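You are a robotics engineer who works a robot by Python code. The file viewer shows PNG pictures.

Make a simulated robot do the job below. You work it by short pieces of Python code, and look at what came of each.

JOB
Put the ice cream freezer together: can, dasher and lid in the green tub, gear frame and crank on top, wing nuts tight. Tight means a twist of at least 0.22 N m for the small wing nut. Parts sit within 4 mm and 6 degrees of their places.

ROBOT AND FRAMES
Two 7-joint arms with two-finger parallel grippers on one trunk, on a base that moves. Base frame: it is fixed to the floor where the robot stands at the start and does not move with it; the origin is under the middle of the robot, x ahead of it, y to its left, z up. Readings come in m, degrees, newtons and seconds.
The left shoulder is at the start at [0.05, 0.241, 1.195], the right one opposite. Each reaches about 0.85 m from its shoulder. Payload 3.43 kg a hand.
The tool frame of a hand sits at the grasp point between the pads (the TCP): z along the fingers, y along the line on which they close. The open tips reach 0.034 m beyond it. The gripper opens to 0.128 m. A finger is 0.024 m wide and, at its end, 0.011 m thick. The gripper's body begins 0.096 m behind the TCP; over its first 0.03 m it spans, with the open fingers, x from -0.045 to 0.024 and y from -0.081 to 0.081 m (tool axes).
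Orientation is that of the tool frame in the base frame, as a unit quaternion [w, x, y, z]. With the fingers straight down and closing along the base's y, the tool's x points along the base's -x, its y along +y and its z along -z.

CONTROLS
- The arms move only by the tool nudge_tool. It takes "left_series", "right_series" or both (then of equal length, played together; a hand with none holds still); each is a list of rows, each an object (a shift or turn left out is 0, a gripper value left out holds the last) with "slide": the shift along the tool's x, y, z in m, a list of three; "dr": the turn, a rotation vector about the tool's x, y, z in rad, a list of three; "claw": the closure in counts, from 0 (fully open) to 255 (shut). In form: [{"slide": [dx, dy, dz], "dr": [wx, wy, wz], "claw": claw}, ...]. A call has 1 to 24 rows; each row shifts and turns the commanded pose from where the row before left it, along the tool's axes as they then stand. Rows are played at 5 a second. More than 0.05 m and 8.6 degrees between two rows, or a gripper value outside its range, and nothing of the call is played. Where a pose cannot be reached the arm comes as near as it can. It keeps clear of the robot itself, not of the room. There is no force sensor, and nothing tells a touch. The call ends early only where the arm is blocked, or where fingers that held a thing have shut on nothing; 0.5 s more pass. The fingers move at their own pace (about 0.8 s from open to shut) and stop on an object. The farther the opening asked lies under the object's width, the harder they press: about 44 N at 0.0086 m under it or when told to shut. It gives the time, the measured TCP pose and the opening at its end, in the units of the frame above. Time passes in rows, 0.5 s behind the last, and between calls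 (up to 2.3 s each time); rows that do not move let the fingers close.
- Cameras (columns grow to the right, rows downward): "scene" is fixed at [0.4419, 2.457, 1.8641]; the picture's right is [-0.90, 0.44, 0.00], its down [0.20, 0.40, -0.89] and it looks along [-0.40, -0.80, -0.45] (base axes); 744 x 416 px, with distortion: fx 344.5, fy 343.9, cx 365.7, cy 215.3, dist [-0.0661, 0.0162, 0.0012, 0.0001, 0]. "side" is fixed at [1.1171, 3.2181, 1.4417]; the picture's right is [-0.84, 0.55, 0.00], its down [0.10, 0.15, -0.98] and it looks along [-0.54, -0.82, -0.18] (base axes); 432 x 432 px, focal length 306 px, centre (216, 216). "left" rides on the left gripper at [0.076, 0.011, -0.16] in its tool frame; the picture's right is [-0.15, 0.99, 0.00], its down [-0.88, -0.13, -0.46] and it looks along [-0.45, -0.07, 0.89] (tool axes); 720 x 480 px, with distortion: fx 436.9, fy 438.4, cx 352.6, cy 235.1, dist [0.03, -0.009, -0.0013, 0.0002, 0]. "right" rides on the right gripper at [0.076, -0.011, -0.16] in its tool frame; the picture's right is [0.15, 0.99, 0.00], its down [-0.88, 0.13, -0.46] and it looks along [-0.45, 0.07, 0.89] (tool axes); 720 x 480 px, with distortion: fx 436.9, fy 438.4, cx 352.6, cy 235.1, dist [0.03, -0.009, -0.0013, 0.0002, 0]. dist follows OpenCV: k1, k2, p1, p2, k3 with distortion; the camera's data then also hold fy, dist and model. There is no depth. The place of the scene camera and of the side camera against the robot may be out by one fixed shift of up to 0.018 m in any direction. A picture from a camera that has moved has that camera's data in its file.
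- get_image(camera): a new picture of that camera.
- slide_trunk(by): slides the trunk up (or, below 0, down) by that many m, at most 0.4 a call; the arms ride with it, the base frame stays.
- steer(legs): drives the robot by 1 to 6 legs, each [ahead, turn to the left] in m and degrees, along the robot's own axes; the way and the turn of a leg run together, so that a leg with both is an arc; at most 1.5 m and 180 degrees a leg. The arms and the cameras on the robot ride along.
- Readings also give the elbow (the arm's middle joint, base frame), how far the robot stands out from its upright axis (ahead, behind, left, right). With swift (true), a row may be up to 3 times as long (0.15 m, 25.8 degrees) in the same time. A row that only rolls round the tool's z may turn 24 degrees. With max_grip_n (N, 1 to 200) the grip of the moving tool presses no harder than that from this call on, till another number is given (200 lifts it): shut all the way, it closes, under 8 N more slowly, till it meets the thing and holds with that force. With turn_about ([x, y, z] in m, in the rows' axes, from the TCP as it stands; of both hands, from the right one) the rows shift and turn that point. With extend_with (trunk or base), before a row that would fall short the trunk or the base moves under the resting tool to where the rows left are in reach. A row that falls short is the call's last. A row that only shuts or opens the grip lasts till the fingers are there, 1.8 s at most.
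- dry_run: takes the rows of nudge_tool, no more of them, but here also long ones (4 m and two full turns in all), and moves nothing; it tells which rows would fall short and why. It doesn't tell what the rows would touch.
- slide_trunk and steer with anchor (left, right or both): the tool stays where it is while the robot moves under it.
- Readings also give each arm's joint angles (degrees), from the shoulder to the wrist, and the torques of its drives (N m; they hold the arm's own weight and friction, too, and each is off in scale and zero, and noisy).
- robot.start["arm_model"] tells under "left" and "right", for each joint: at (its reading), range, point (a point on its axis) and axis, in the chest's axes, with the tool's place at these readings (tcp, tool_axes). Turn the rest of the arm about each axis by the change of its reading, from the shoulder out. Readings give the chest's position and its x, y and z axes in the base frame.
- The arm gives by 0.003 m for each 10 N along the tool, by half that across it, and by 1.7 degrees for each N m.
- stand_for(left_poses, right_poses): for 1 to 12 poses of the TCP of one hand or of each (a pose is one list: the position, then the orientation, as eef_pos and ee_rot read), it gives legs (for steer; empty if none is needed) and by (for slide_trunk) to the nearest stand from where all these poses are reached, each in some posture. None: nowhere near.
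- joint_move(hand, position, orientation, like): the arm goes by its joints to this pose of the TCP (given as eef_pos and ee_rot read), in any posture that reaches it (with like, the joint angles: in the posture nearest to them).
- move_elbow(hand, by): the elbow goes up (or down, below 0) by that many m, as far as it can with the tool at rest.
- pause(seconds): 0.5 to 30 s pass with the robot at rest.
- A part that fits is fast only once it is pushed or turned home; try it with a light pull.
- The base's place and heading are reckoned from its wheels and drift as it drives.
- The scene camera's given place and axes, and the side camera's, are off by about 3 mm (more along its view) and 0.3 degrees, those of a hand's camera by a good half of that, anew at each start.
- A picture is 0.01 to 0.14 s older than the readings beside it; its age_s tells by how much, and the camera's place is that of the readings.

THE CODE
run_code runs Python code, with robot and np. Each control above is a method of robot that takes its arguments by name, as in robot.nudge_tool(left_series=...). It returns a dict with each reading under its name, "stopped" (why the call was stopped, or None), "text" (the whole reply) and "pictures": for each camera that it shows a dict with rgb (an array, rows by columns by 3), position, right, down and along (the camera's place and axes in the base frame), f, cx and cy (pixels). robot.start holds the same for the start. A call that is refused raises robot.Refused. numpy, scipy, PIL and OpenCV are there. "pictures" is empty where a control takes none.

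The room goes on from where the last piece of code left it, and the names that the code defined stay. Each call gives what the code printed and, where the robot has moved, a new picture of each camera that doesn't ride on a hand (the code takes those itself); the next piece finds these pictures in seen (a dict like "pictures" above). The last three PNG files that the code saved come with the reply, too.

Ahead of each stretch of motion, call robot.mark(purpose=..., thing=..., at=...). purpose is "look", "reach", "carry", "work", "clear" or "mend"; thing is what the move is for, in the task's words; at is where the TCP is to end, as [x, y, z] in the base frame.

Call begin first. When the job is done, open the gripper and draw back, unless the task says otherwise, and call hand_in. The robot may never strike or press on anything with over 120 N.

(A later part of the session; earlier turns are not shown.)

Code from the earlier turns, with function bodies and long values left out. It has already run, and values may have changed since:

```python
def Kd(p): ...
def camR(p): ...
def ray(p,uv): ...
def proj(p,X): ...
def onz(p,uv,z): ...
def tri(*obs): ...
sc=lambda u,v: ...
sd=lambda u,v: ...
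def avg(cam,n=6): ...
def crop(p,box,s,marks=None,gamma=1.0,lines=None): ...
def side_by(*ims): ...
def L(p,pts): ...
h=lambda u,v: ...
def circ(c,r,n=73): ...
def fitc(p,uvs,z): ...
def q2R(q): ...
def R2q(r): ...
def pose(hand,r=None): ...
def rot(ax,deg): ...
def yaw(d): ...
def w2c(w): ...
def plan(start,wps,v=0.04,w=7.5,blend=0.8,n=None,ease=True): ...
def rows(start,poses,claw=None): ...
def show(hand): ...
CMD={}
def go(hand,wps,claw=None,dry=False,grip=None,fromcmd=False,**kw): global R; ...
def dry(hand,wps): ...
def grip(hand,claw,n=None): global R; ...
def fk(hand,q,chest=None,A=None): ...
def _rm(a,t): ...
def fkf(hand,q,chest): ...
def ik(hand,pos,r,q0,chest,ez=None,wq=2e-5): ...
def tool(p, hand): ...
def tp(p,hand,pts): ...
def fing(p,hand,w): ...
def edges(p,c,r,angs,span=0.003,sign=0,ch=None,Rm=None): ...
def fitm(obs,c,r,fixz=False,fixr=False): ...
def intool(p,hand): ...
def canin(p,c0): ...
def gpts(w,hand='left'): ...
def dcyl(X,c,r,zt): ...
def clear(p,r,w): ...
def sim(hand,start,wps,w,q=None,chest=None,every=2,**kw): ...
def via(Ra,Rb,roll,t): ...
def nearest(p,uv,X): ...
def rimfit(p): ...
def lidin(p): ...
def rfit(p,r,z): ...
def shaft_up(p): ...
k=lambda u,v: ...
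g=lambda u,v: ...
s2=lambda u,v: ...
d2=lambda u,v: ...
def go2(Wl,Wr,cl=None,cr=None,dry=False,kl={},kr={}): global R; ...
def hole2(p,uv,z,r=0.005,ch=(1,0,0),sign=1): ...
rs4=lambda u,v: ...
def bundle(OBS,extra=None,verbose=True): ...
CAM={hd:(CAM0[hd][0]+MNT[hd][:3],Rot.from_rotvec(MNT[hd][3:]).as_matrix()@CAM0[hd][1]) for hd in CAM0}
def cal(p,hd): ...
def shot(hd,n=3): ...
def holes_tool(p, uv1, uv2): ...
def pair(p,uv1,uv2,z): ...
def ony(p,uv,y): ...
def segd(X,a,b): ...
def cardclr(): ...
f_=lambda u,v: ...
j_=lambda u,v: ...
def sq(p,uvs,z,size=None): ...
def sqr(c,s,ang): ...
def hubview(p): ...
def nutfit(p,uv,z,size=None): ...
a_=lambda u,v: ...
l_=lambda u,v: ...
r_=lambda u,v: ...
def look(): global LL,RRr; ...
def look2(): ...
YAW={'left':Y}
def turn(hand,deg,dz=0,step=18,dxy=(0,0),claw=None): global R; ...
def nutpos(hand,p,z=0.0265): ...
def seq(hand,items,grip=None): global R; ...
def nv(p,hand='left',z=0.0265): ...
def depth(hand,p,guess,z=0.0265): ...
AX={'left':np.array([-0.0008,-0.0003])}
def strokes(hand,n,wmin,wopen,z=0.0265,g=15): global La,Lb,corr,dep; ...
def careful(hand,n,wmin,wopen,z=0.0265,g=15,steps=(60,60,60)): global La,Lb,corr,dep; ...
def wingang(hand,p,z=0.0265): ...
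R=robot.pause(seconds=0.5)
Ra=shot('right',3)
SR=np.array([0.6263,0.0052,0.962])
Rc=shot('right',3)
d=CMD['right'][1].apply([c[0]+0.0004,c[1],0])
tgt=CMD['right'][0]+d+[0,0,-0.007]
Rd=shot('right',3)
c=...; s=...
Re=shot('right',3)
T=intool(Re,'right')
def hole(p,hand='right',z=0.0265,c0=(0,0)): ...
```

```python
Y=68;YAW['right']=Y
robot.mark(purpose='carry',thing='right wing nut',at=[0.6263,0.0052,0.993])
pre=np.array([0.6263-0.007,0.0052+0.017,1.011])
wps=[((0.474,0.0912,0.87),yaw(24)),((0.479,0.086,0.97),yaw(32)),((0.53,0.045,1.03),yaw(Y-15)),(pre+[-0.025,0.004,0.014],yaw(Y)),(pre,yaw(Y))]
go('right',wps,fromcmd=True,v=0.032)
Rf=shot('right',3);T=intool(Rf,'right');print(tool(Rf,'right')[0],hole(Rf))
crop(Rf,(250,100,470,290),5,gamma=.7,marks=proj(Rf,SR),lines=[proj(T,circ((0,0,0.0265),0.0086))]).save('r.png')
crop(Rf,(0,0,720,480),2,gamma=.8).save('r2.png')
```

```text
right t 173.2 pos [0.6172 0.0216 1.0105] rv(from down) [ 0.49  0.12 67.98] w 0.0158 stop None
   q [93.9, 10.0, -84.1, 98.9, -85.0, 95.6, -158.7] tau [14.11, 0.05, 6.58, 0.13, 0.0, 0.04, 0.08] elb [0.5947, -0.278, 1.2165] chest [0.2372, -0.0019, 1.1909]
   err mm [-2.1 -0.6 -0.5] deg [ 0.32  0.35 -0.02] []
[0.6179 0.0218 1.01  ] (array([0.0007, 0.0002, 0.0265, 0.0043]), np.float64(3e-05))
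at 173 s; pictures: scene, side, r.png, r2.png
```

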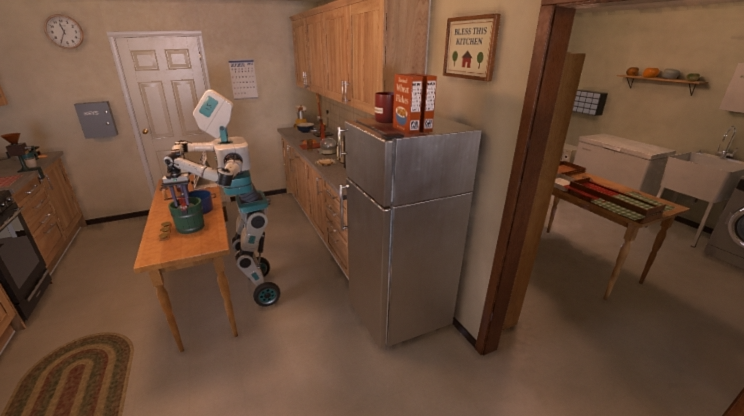

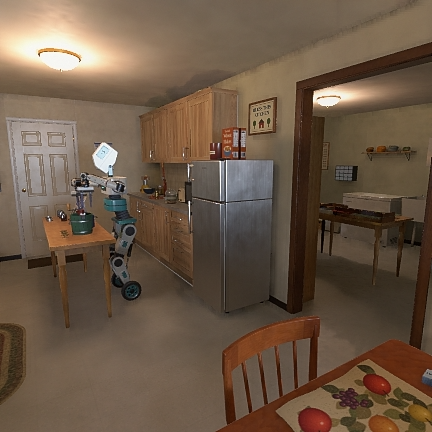

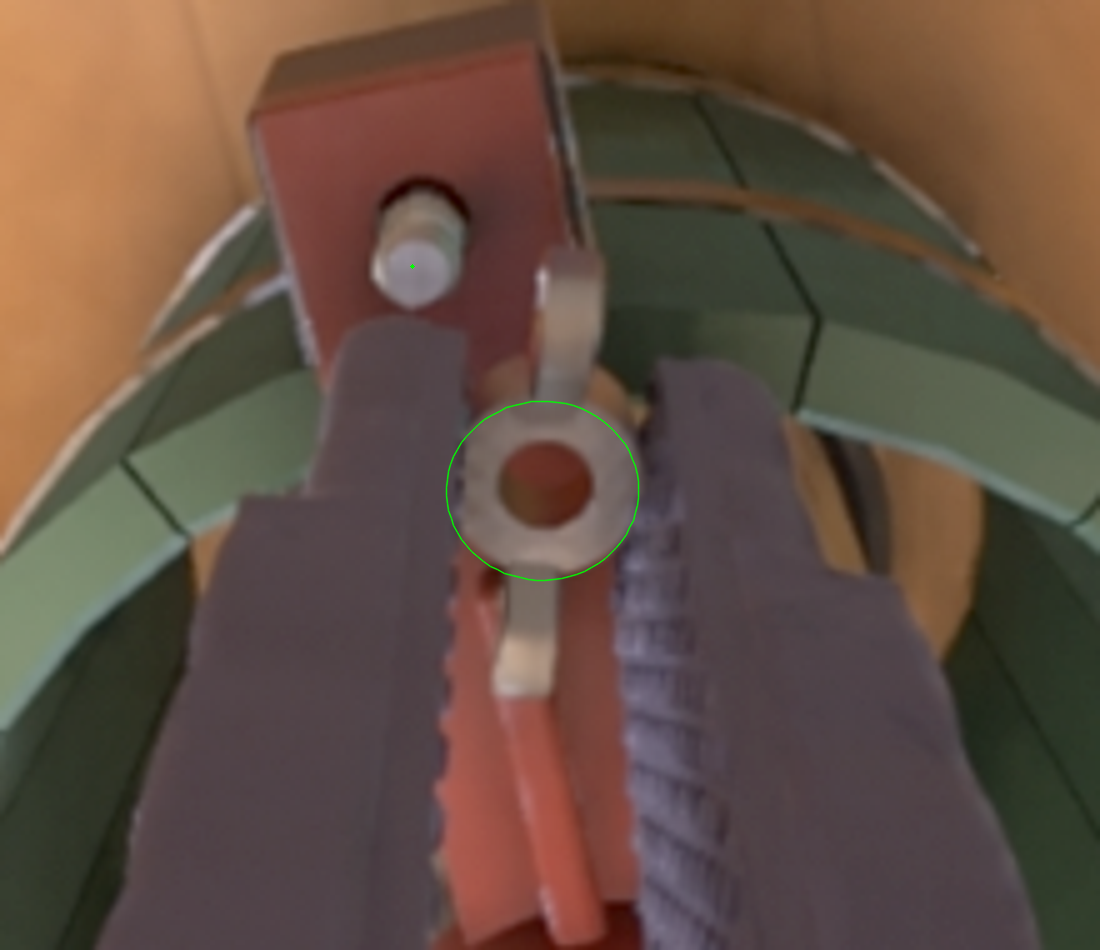

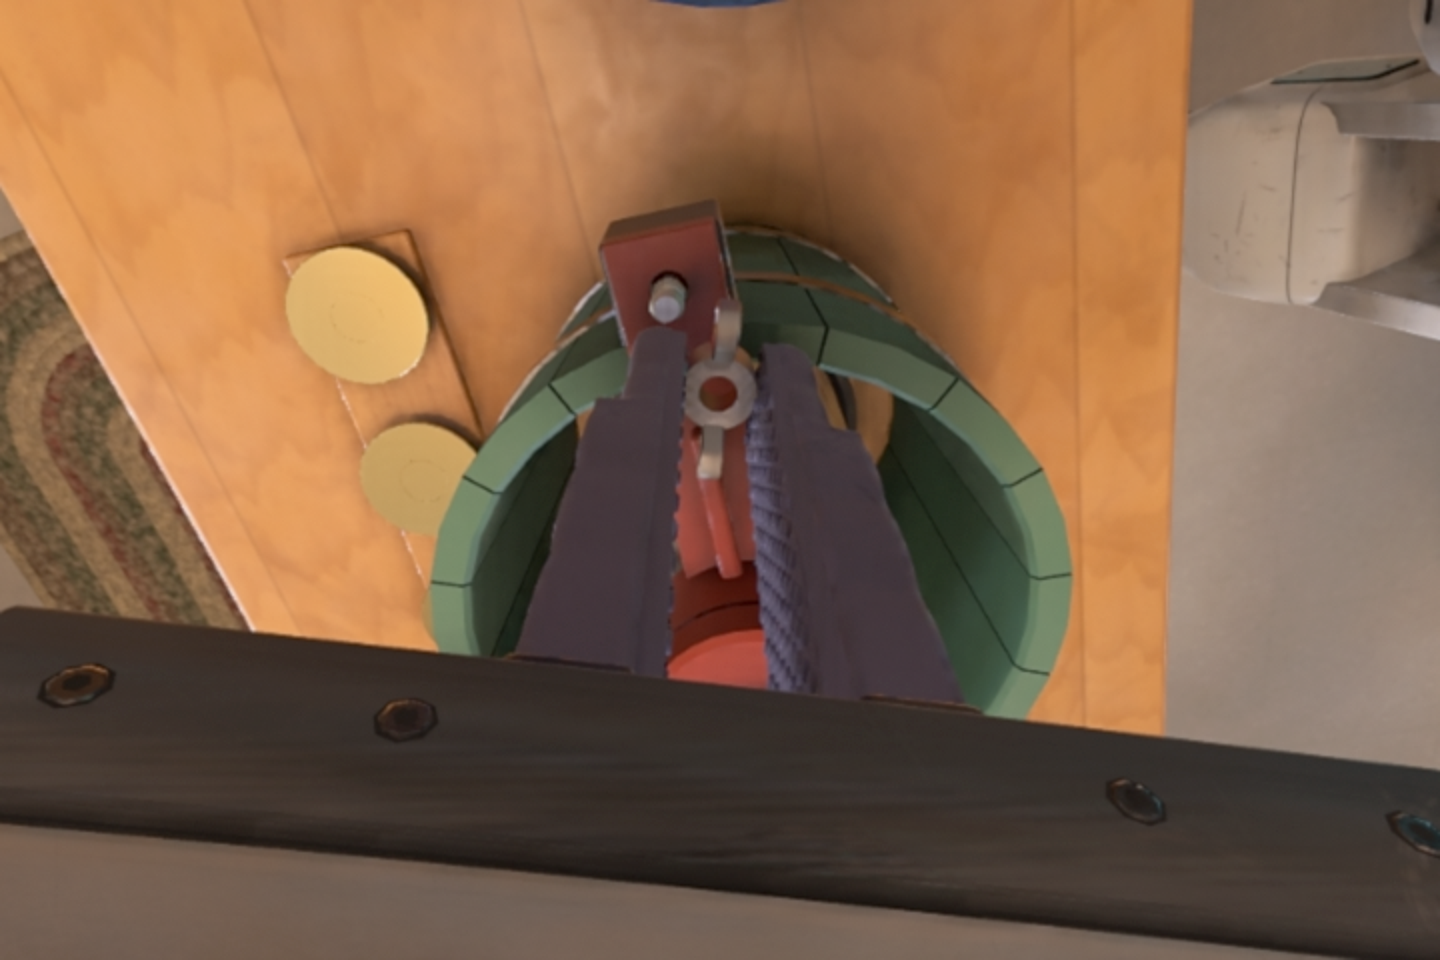

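```python
T=intool(Rf,'right');s=onz(T,(332.1,153.7),0.048);print(s,onz(Rf,(332.1,153.7),0.962))
hc=hole(Rf)[0][:3]
d=yaw(Y).apply([s[0]-hc[0],s[1]-hc[1],0]);print(d)
base=0.5*(CMD['right'][0]+pose('right')[0])
tgt=base+d;tgt[2]=1.002;print(tgt)
go('right',[(tgt+[-0.001,0.002,0.004],yaw(Y)),(tgt,yaw(Y))],fromcmd=True,n=4)
Rg=shot('right',3);T=intool(Rg,'right');tp_,tr_=tool(Rg,'right');print(tp_,hole(Rg))
SR2=onz(Rf,(332.1,153.7),0.962);print('stud in tool',tr_.inv().apply(SR2-tp_))
zz=tp_[2]-0.962
side_by(crop(Rg,(325,160,395,230),10,gamma=.7),crop(Rg,(325,160,395,230),10,gamma=.7,lines=[proj(T,circ((hc[0],hc[1],zz),0.003)),proj(Rg,circ(SR2,0.003)),proj(T,circ((hc[0],hc[1],0.0385),0.0042))])).save('r.png')
```

```text
[ 0.0119 -0.014   0.048 ] [0.6263 0.0057 0.962 ]
[ 0.009  -0.0157  0.    ]
[0.6272 0.0062 1.002 ]
right t 174.2 pos [0.6273 0.007  1.001 ] rv(from down) [ 0.49  0.   67.98] w 0.0158 stop None
   q [92.9, 12.8, -84.8, 99.8, -86.0, 94.9, -160.8] tau [13.66, 0.09, 6.57, 0.05, 0.02, 0.05, 0.04] elb [0.5931, -0.292, 1.2105] chest [0.2373, -0.0021, 1.1909]
   err mm [ 0.1  0.8 -1. ] deg [ 0.38  0.26 -0.02] []
[0.6273 0.0066 1.0004] (array([0.0006, 0.0002, 0.0265, 0.0043]), np.float64(5e-05))
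stud in tool [0.0013 0.0004 0.0384]
at 174 s; pictures: scene, side, r.png
```

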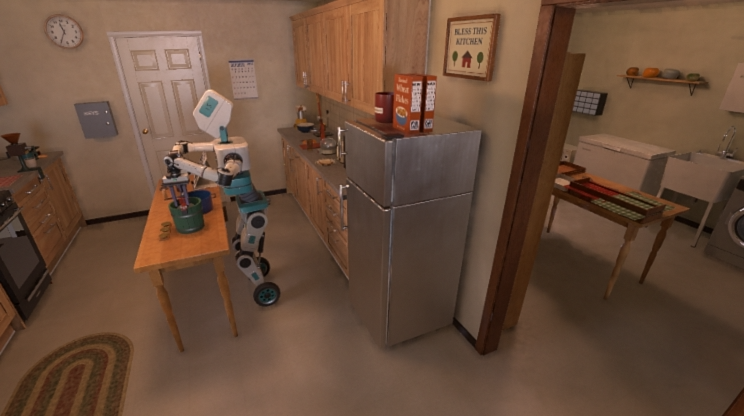

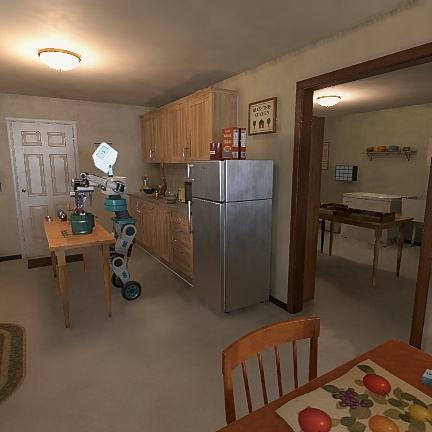

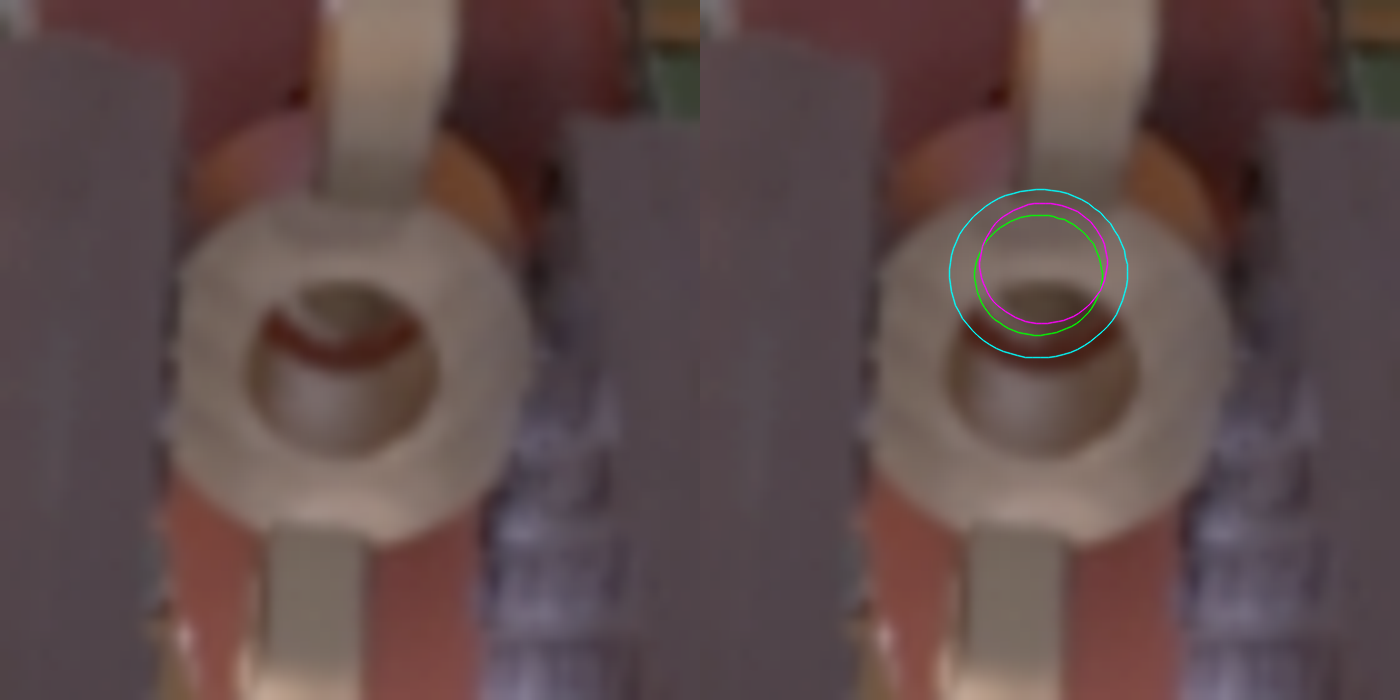

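```python
d=yaw(Y).apply([0.0005,0.0003,0])+[0,0,-0.010]
go('right',[(CMD['right'][0]+d,yaw(Y))],fromcmd=True,n=4)
def hv(p,zs=None,hand='right'):
    T=intool(p,hand);c=hole(p,hand)[0];tp_,_=tool(p,hand);zz=tp_[2]-0.962 if zs is None else zs
    print('tool',tp_,'hole',c)
    return side_by(crop(p,(310,140,410,250),7,gamma=.7),crop(p,(310,140,410,250),7,gamma=.7,lines=[proj(T,circ((c[0],c[1],zz),0.003))]))
Rh=shot('right',3);hv(Rh).save('r.png')
```

```text
right t 175.3 pos [0.6257 0.007  0.9929] rv(from down) [ 0.24 -0.36 67.82] w 0.0158 stop None
   q [92.1, 12.9, -85.5, 100.3, -87.1, 94.0, -160.4] tau [11.92, 1.09, 5.37, 0.7, 0.31, 0.54, 0.01] elb [0.5921, -0.2928, 1.2046] chest [0.2372, -0.0019, 1.1909]
   err mm [-1.1  1.2  0.9] deg [ 0.38 -0.16 -0.17] []
tool [0.6267 0.0069 0.9907] hole [0.0007 0.0002 0.0265 0.0042]
at 175 s; pictures: scene, side, r.png
```

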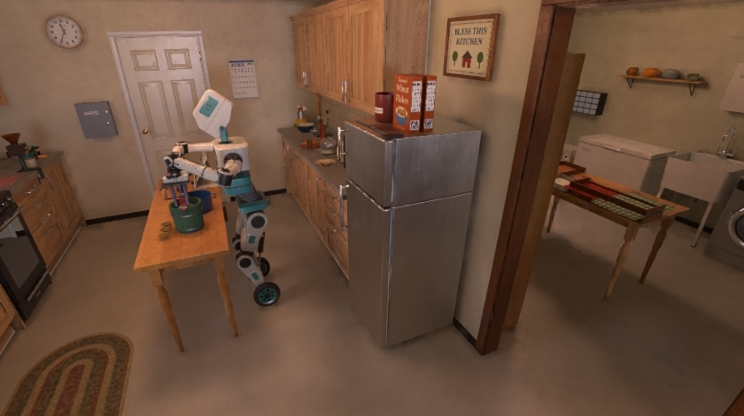

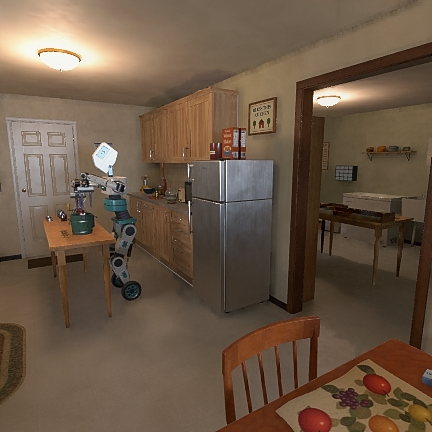

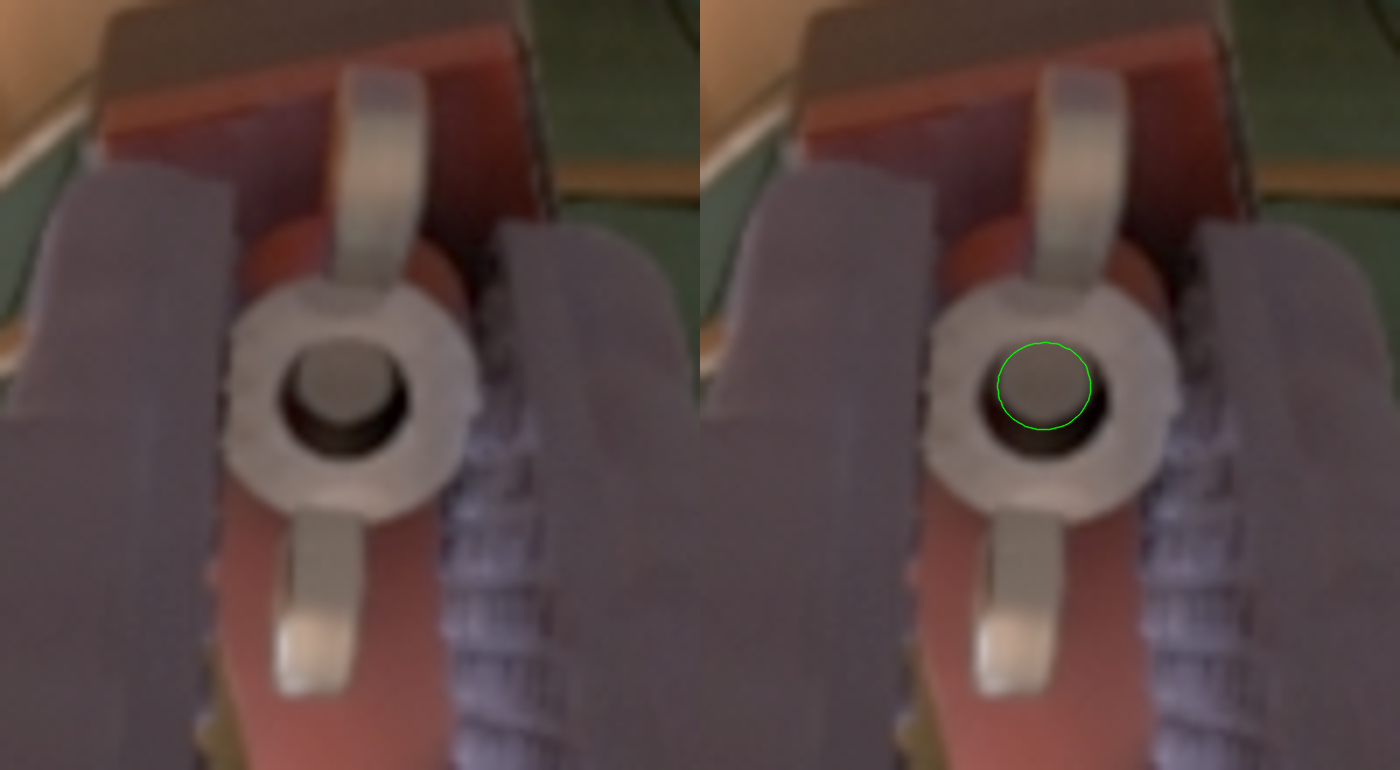

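```python
robot.mark(purpose='work',thing='right wing nut',at=[0.6268,0.0058,0.987])
def nutpos(hand,p,z=0.0265):
    T=intool(p,hand);c=np.array([0,0,z])
    for sp in (0.0022,0.0012):
        e=edges(T,c[:3],0.0086,[a for a in range(0,360,6) if min(abs((a-WA+90)%180-90),999)>24],span=sp,sign=-1,ch=(0,1,1));c,s=fitm([(T,e)],c[:3],0.0086,fixz=True,fixr=True)
    return c[:3],s
WA=0
def depth2(p,guess,hand='right',z=0.0265):
    c=hole(p,hand)[0][:3];T=intool(p,hand);c2=c-[0,0,guess]
    for sp in (0.0009,0.0006):
        e=edges(T,c2[:3],0.003,range(70,291,8),span=sp,sign=-1);c2,s2=fitm([(T,e)],c2[:3],0.003,fixz=True)
    k_=(CAM[hand][0][0]-c[0])/(z-CAM[hand][0][2])
    return guess-(c2[0]-c[0])/k_,c2[3]
print(depth2(Rh,-0.0035))
seq('right',[('turn',120,(0,0,-0.0012),18)])
Ri=shot('right',3);print(depth2(Ri,-0.003))
if not R['stopped'] and abs(R['right_joint torques'][6])<0.15:
    seq('right',[('turn',204,(0,0,-0.0005),22)])
Rj=shot('right',3);print(depth2(Rj,-0.0025));hv(Rj).save('r.png');crop(Rj,(0,0,720,480),2,gamma=.8).save('r2.png')
```

```text
(np.float64(-0.003354324453444166), np.float64(0.0029565320199580296))
right t 177.3 tot 120 z 0.9921 err [ 0.1 -2.4  1.3] rot [-0.05  0.15 -0.1 ] w 0.0158 q7 -41.0 tau [11.57, -0.55, 5.71, 0.27, 0.39, -0.78, 0.12] None
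(np.float64(-0.003084536463634023), np.float64(0.0030392804784990022))
right t 179.8 tot 324 z 0.9909 err [-1.7  1.1  0.6] rot [0.46 0.22 0.22] w 0.0158 q7 162.3 tau [13.13, 2.48, 4.29, -0.85, -0.1, 1.43, 0.09] None
(np.float64(-0.002148544877624512), np.float64(0.0030302285731594273))
tool [0.6255 0.0061 0.9896] hole [0.0005 0.0003 0.0265 0.0043]
at 180 s; pictures: scene, side, r.png, r2.png
```

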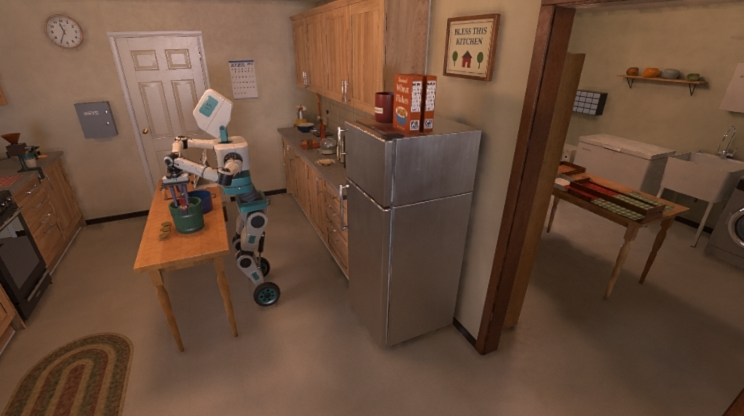

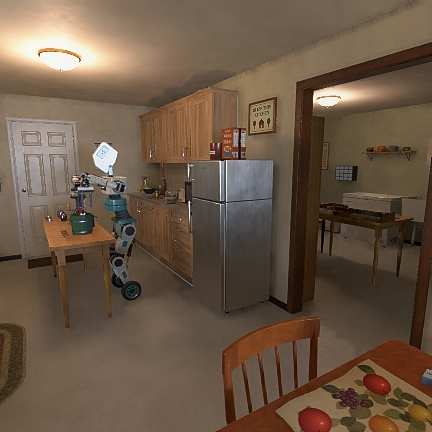

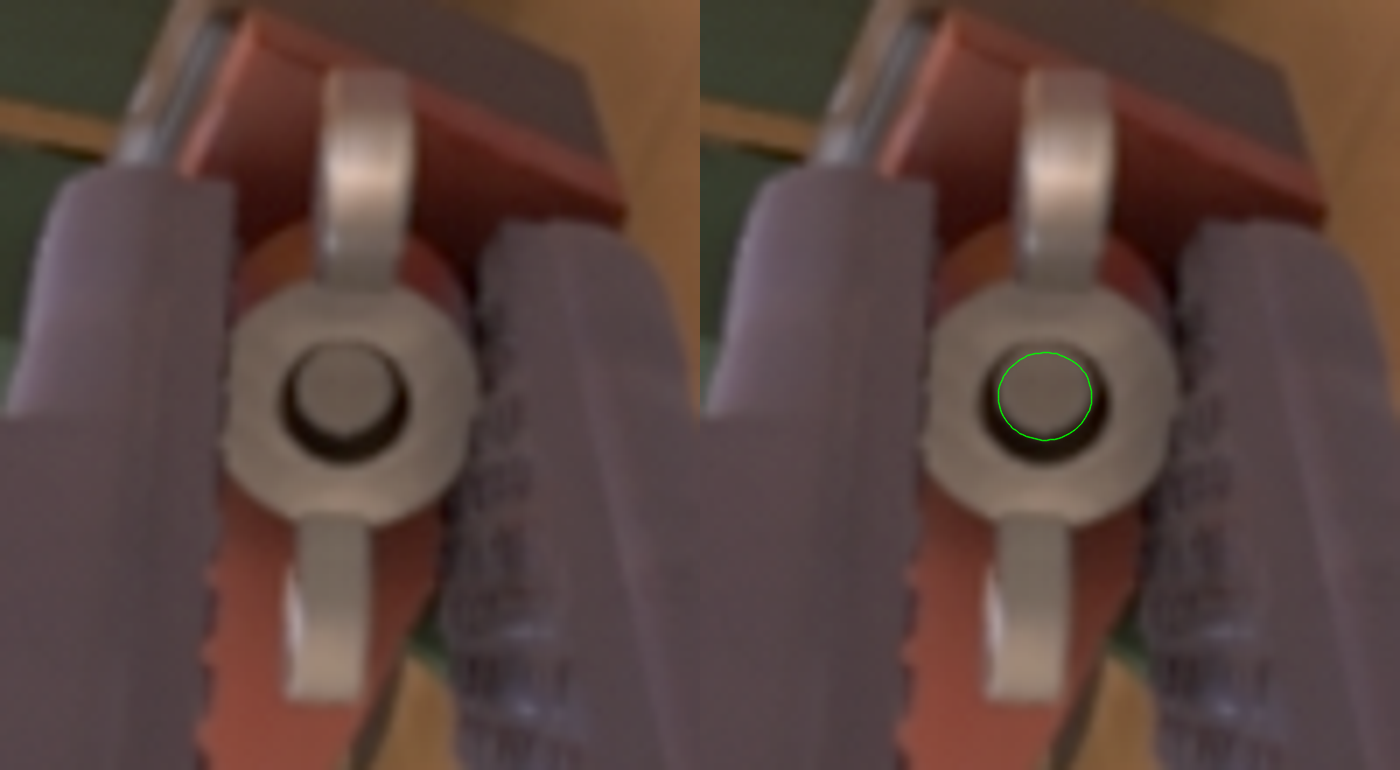

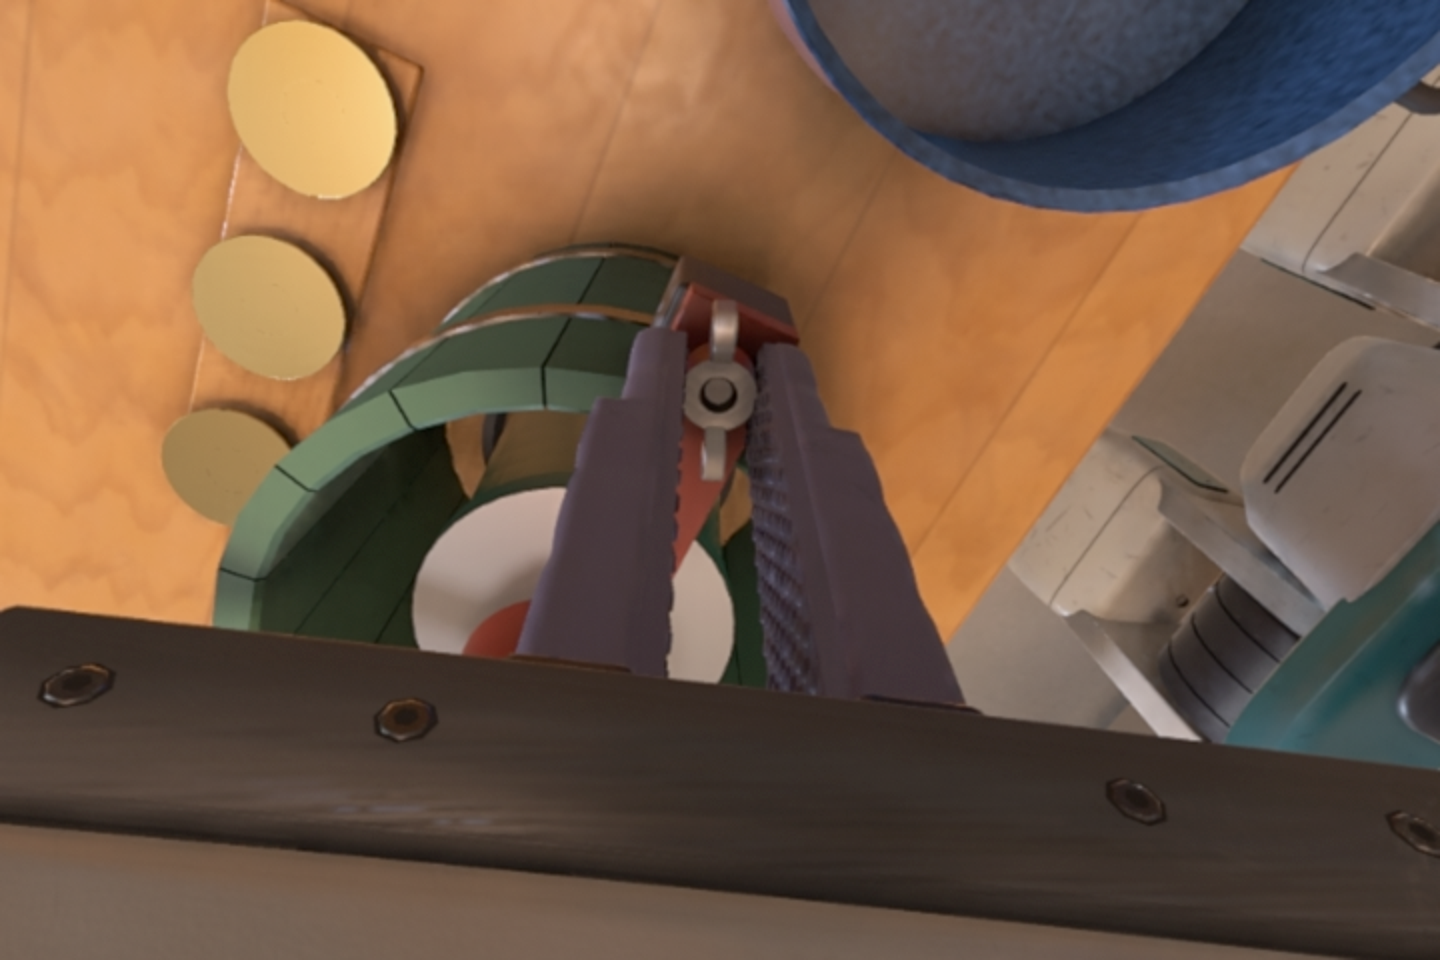

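```python
AX['right']=np.array([-0.001,0.0002])
seq('right',[('claw',w2c(0.049)),('turn',-273,(-0.0014,-0.0007,0.0003),23)])
Rk=shot('right',3);print(depth2(Rk,-0.002));hv(Rk).save('r2.png')
T=intool(Rk,'right');crop(Rk,(270,120,450,270),6,gamma=.8,lines=[proj(T,circ((*AX['right'],0.0265),0.0086)),proj(T,[(-0.001,-0.0195,0.017),(-0.001,0.0195,0.017)])]).save('r.png')
```

```text
right t 183.4 tot 324 z 0.9919 err [5.2 0.9 1.3] rot [ 0.59 -0.84 -0.67] w 0.0491 q7 -108.7 tau [10.75, -1.04, 4.19, 3.53, 2.52, 1.37, -0.27] None
(np.float64(-0.0007527904069419484), np.float64(0.002857698662723743))
tool [0.6294 0.0061 0.9899] hole [-0.0004 -0.001   0.0265  0.0044]
at 183 s; pictures: scene, side, r2.png, r.png
```

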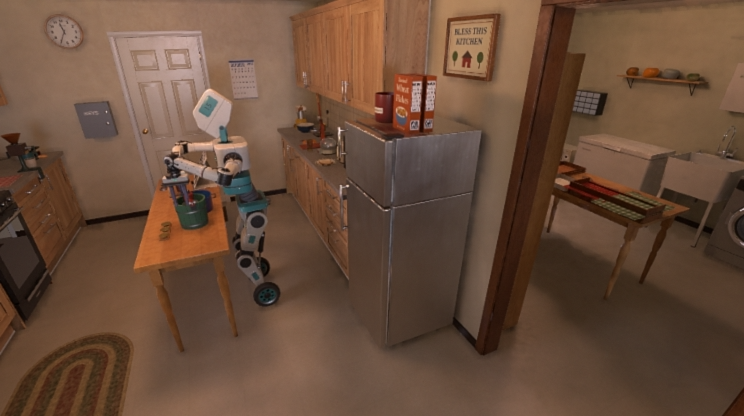

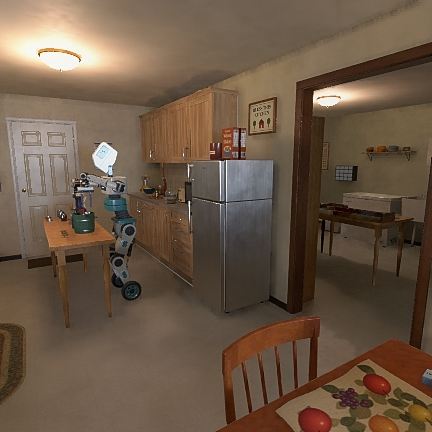

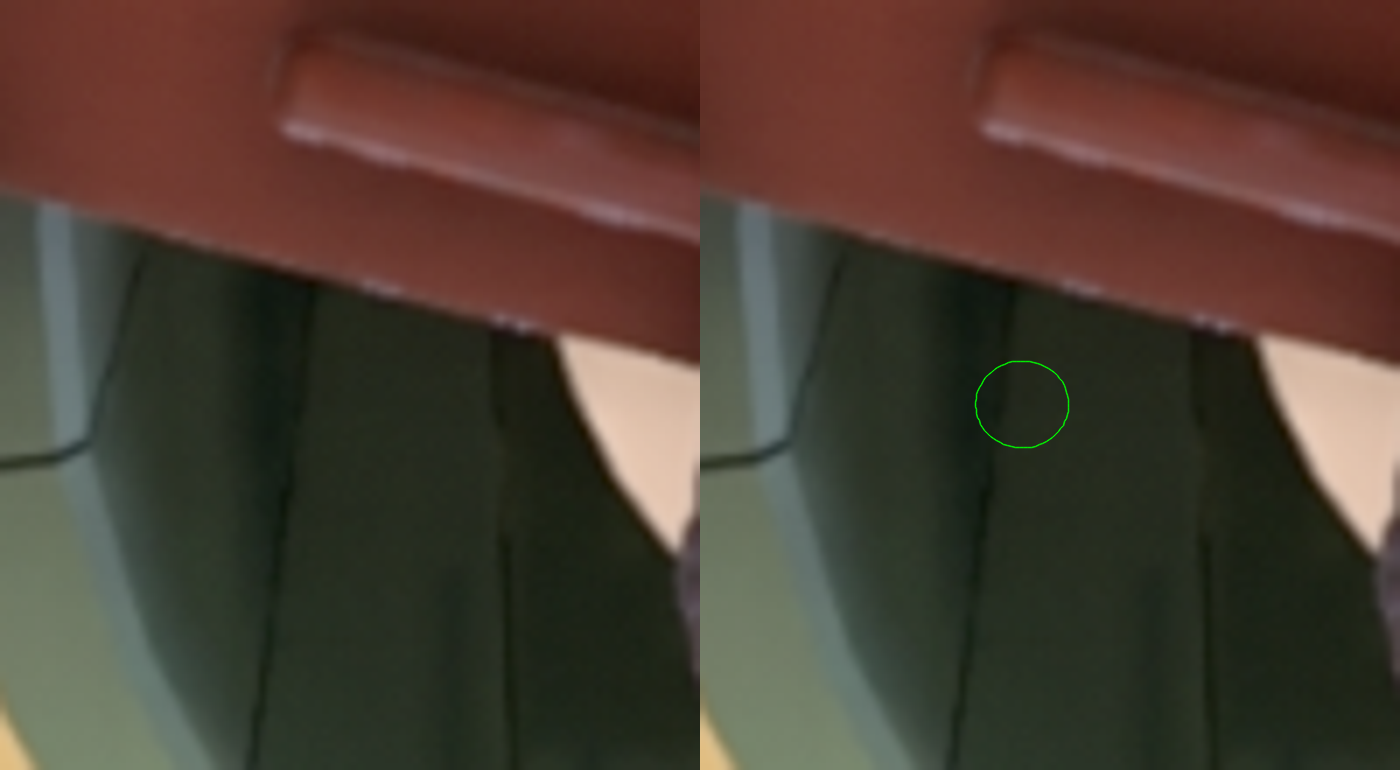

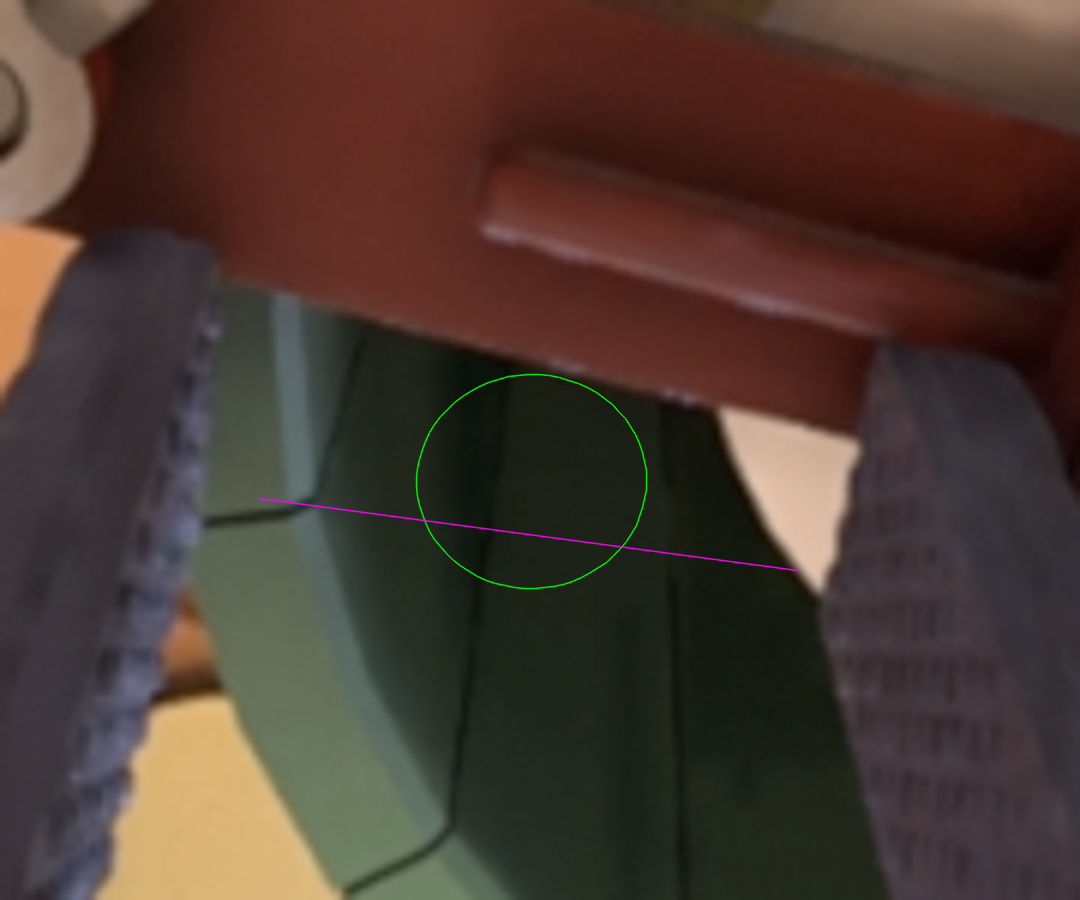

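```python
Lk=shot('left',3)
crop(Rk,(0,0,720,480),2,gamma=.8).save('r.png');crop(Lk,(0,0,720,480),2,gamma=.8).save('l.png')
S1=avg('scene',6);S2=avg('side',6)
side_by(crop(S1,(140,140,250,260),7,gamma=.7),crop(S2,(50,165,120,245),10.5,gamma=.7)).save('s.png')
```

```text
at 183 s; pictures: r.png, l.png, s.png
```

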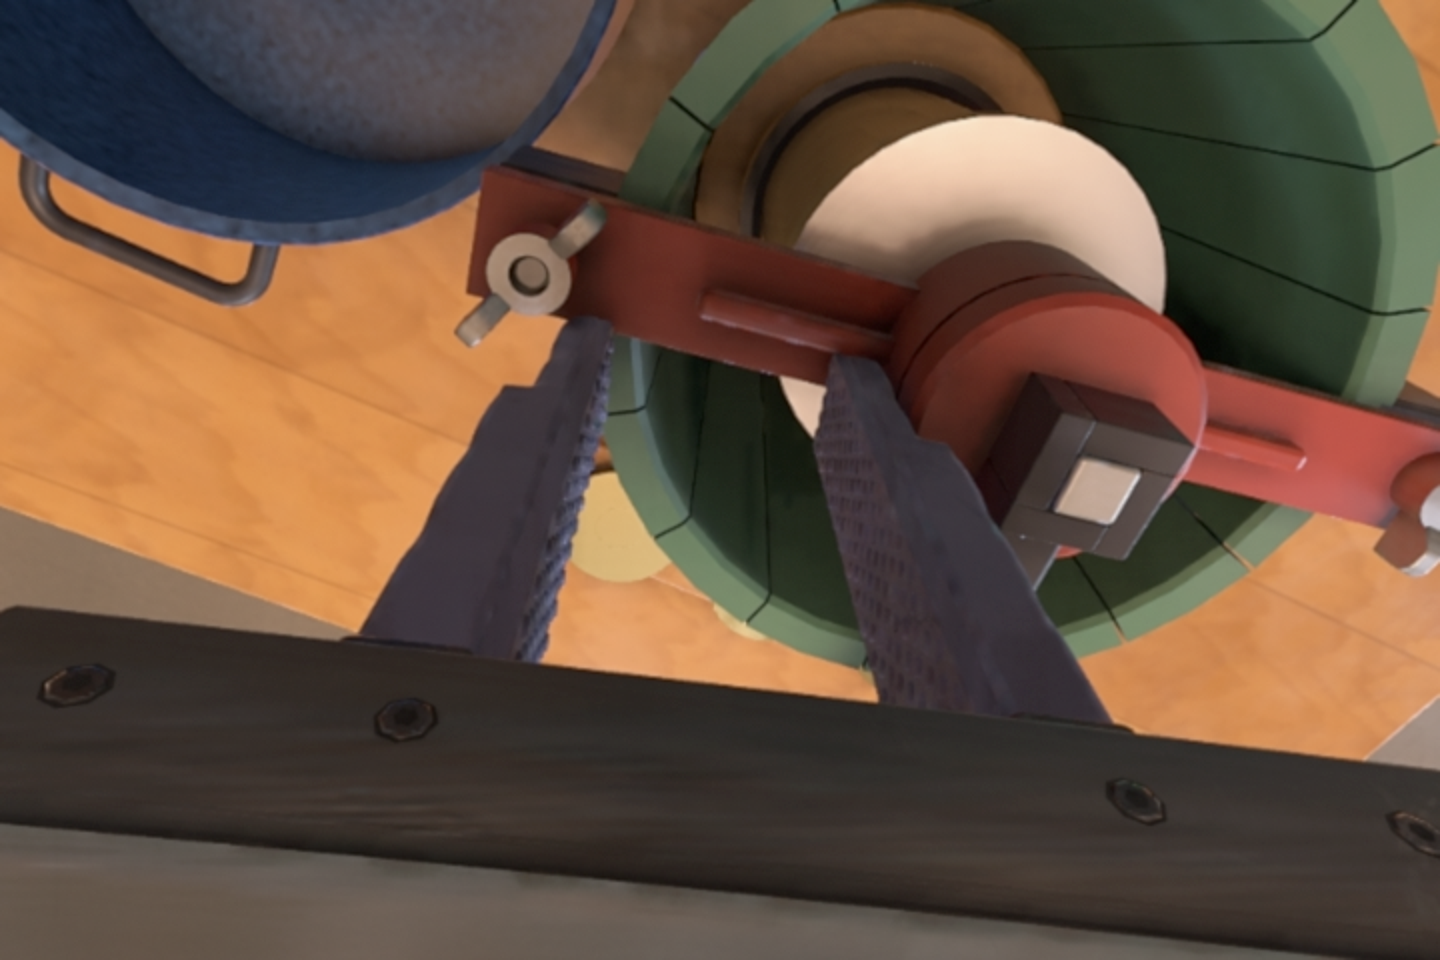

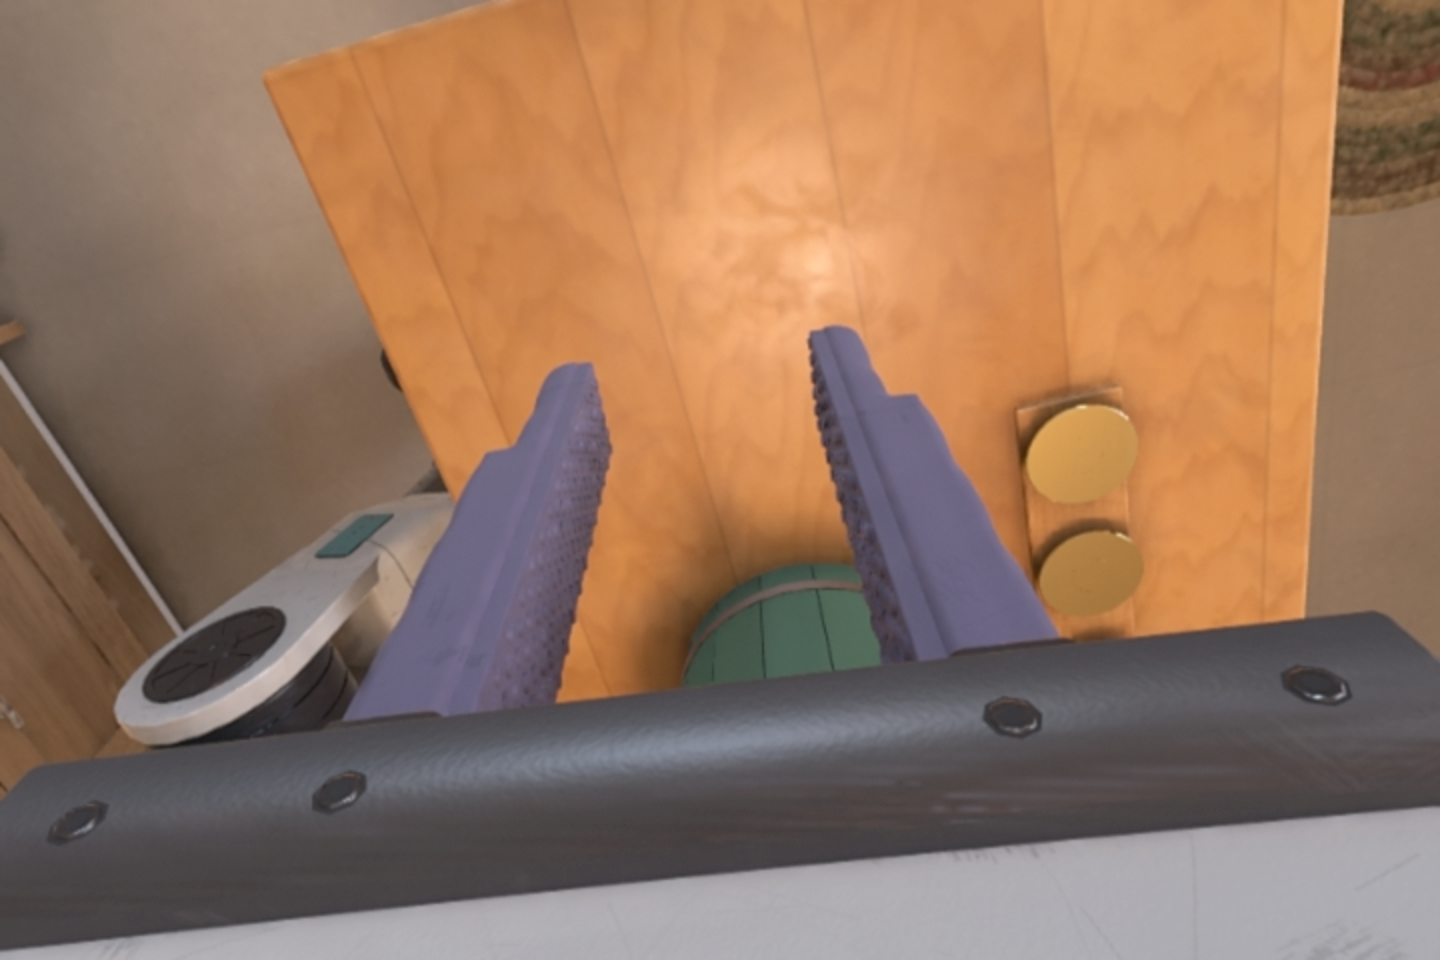

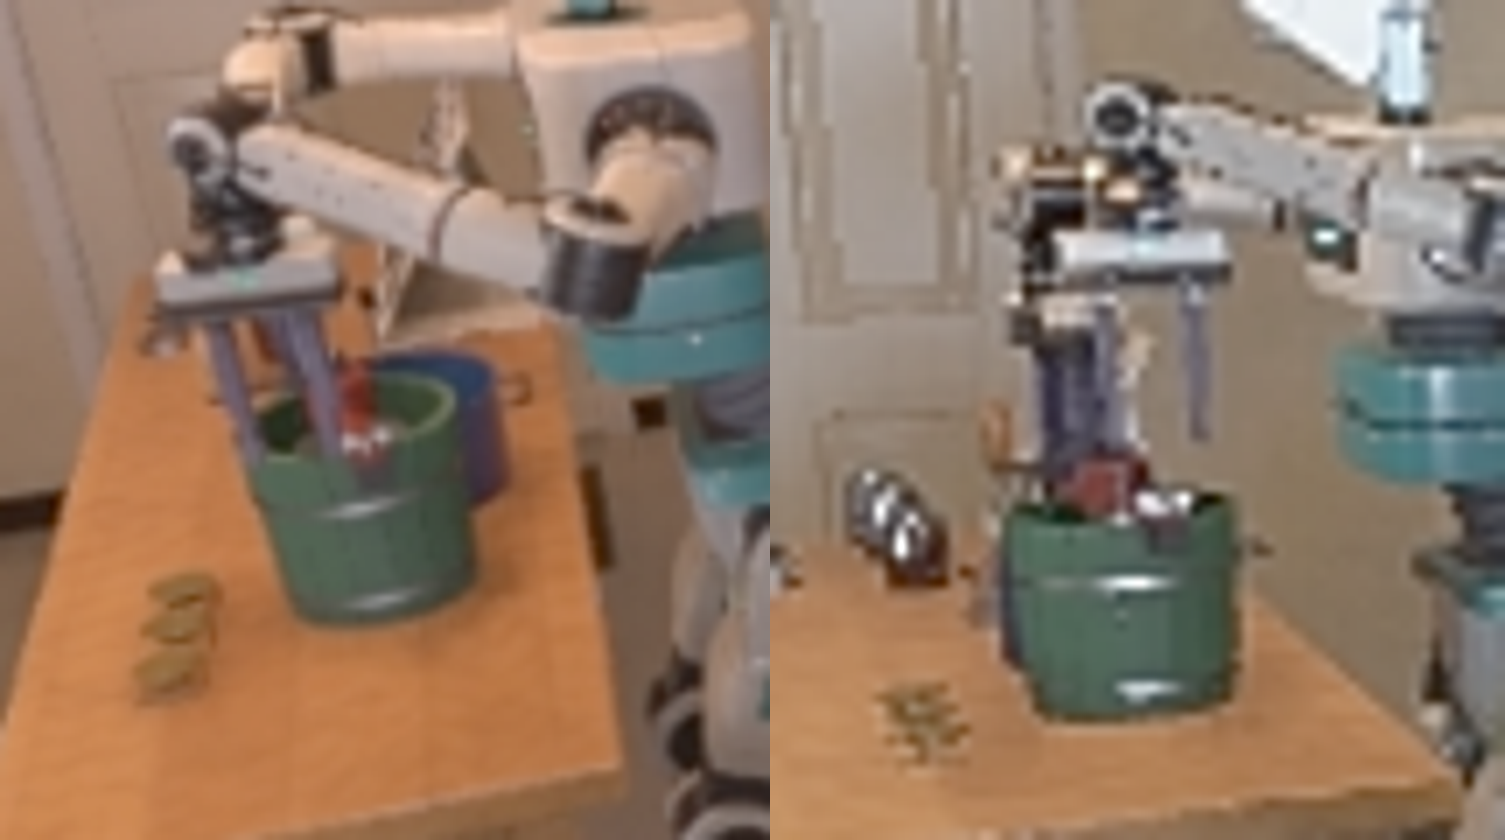

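```python
Rk2=shot('right',4)
print('diff',np.abs(Rk2['rgb'].astype(float)-Rk['rgb']).mean())
print('stud R',onz(Rk2,h(529,272),0.962))
print('rib start',onz(Rk2,h(703,318),0.958),onz(Rk2,h(705,292),0.9496))
for z in (1.0,1.005,1.01):print('spindle',z,onz(Rk2,h(1097,490),z))
print('frame end corners',onz(Rk2,h(485,166),0.9496),onz(Rk2,h(469,293),0.9496))
print('before',onz(Ra,h(650,439),0.9496),onz(Ra,h(633,511),0.9496),'rib',onz(Ra,h(782,524),0.958),onz(Ra,h(783,506),0.9496))
rim=[(670,98),(607,413),(656,538),(746,623),(862,668),(1126,640),(1253,568),(1430,310)]
P_=np.array([onz(Rk2,h(*u),0.943) for u in rim])
A=np.c_[2*P_[:,:2],np.ones(len(P_))];s=np.linalg.lstsq(A,(P_[:,:2]**2).sum(1),rcond=None)[0];rr=np.sqrt(s[2]+s[:2]@s[:2]);print('rim',s[:2],rr,(np.linalg.norm(P_[:,:2]-s[:2],axis=1)-rr).round(4))
rim=[(972,281),(1092,288),(1186,343),(1240,421),(1245,516),(849,318),(758,392),(707,573),(738,650)]
P_=np.array([onz(Ra,h(*u),0.943) for u in rim])
A=np.c_[2*P_[:,:2],np.ones(len(P_))];s0=np.linalg.lstsq(A,(P_[:,:2]**2).sum(1),rcond=None)[0];rr=np.sqrt(s0[2]+s0[:2]@s0[:2]);print('rim before',s0[:2],rr,(np.linalg.norm(P_[:,:2]-s0[:2],axis=1)-rr).round(4))
c=s[:2]
crop(Rk2,(0,0,720,480),2,gamma=.7,lines=[proj(Rk2,circ((*c,0.943),0.098)),proj(Rk2,circ((*c,0.79),0.05)),proj(Rk2,circ((*c,0.917),0.045)),proj(Rk2,circ((0.567,-0.16,0.885),0.11))]).save('r.png')
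crop(Ra,(0,0,720,480),2,gamma=.7,lines=[proj(Ra,circ((*s0[:2],0.943),0.098)),proj(Ra,circ((*s0[:2],0.79),0.05)),proj(Ra,circ((*s0[:2],0.917),0.045)),proj(Ra,circ((0.567,-0.16,0.885),0.11))]).save('r2.png')
print(R['text'])
```

```text
diff 2.002077546296296
stud R [ 0.6212 -0.0411  0.962 ]
rib start [ 0.6162 -0.0033  0.958 ] [ 0.613  -0.0042  0.9496]
spindle 1.0 [0.6032 0.0723 1.    ]
spindle 1.005 [0.6017 0.0688 1.005 ]
spindle 1.01 [0.6002 0.0652 1.01  ]
frame end corners [ 0.6079 -0.0577  0.9496] [ 0.6356 -0.0527  0.9496]
before [ 0.6123 -0.0081  0.9496] [ 0.6416 -0.0084  0.9496] rib [0.6299 0.0433 0.958 ] [0.6273 0.0437 0.9496]
rim [0.6012 0.0695] 0.09869607347460299 [ 0.0006 -0.0012  0.0002  0.0005  0.0002 -0.0003  0.0001 -0.0001]
rim before [0.6295 0.1167] 0.09948901531306116 [-0.0005 -0.0001 -0.0009  0.0003  0.0005  0.0006  0.0008 -0.0006 -0.0001]
time: 183.4
left_eef_pos: [0.622, 0.3973, 1.0764]
left_ee_rot: [-0.001, 0.754, 0.657, 0.0]
left_gripper_width: 0.0496
left_joint angles: [102.8, 77.2, -82.1, 108.9, 99.6, -108.3, -64.4]
left_joint torques: [7.09, -2.84, 8.75, -2.02, -0.07, 0.05, 0.02]
left_elbow: [0.376, 0.5369, 1.2176]
right_eef_pos: [0.6306, 0.006, 0.9919]
right_ee_rot: [0.008, -0.142, 0.99, 0.004]
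right_gripper_width: 0.0491
right_joint angles: [92.4, 13.3, -86.6, 101.0, -88.0, 92.8, -108.7]
right_joint torques: [10.75, -1.04, 4.19, 3.53, 2.52, 1.37, -0.27]
right_elbow: [0.5923, -0.2948, 1.2071]
right joints allow a turn about the tool's z of: [280.0, -60.0]
trunk travel left (down, up): [-0.365, 0.036]
robot x, y, heading: [0.2345, -0.001, -0.3]
stands out: [0.451, 0.28, 0.601, 0.342]
chest position: [0.2387, -0.0017, 1.1942]
chest axes: [[1.0, -0.0026, -0.001], [0.0026, 1.0, -0.0003], [0.001, 0.0003, 1.0]]
at 183 s; pictures: r.png, r2.png
```

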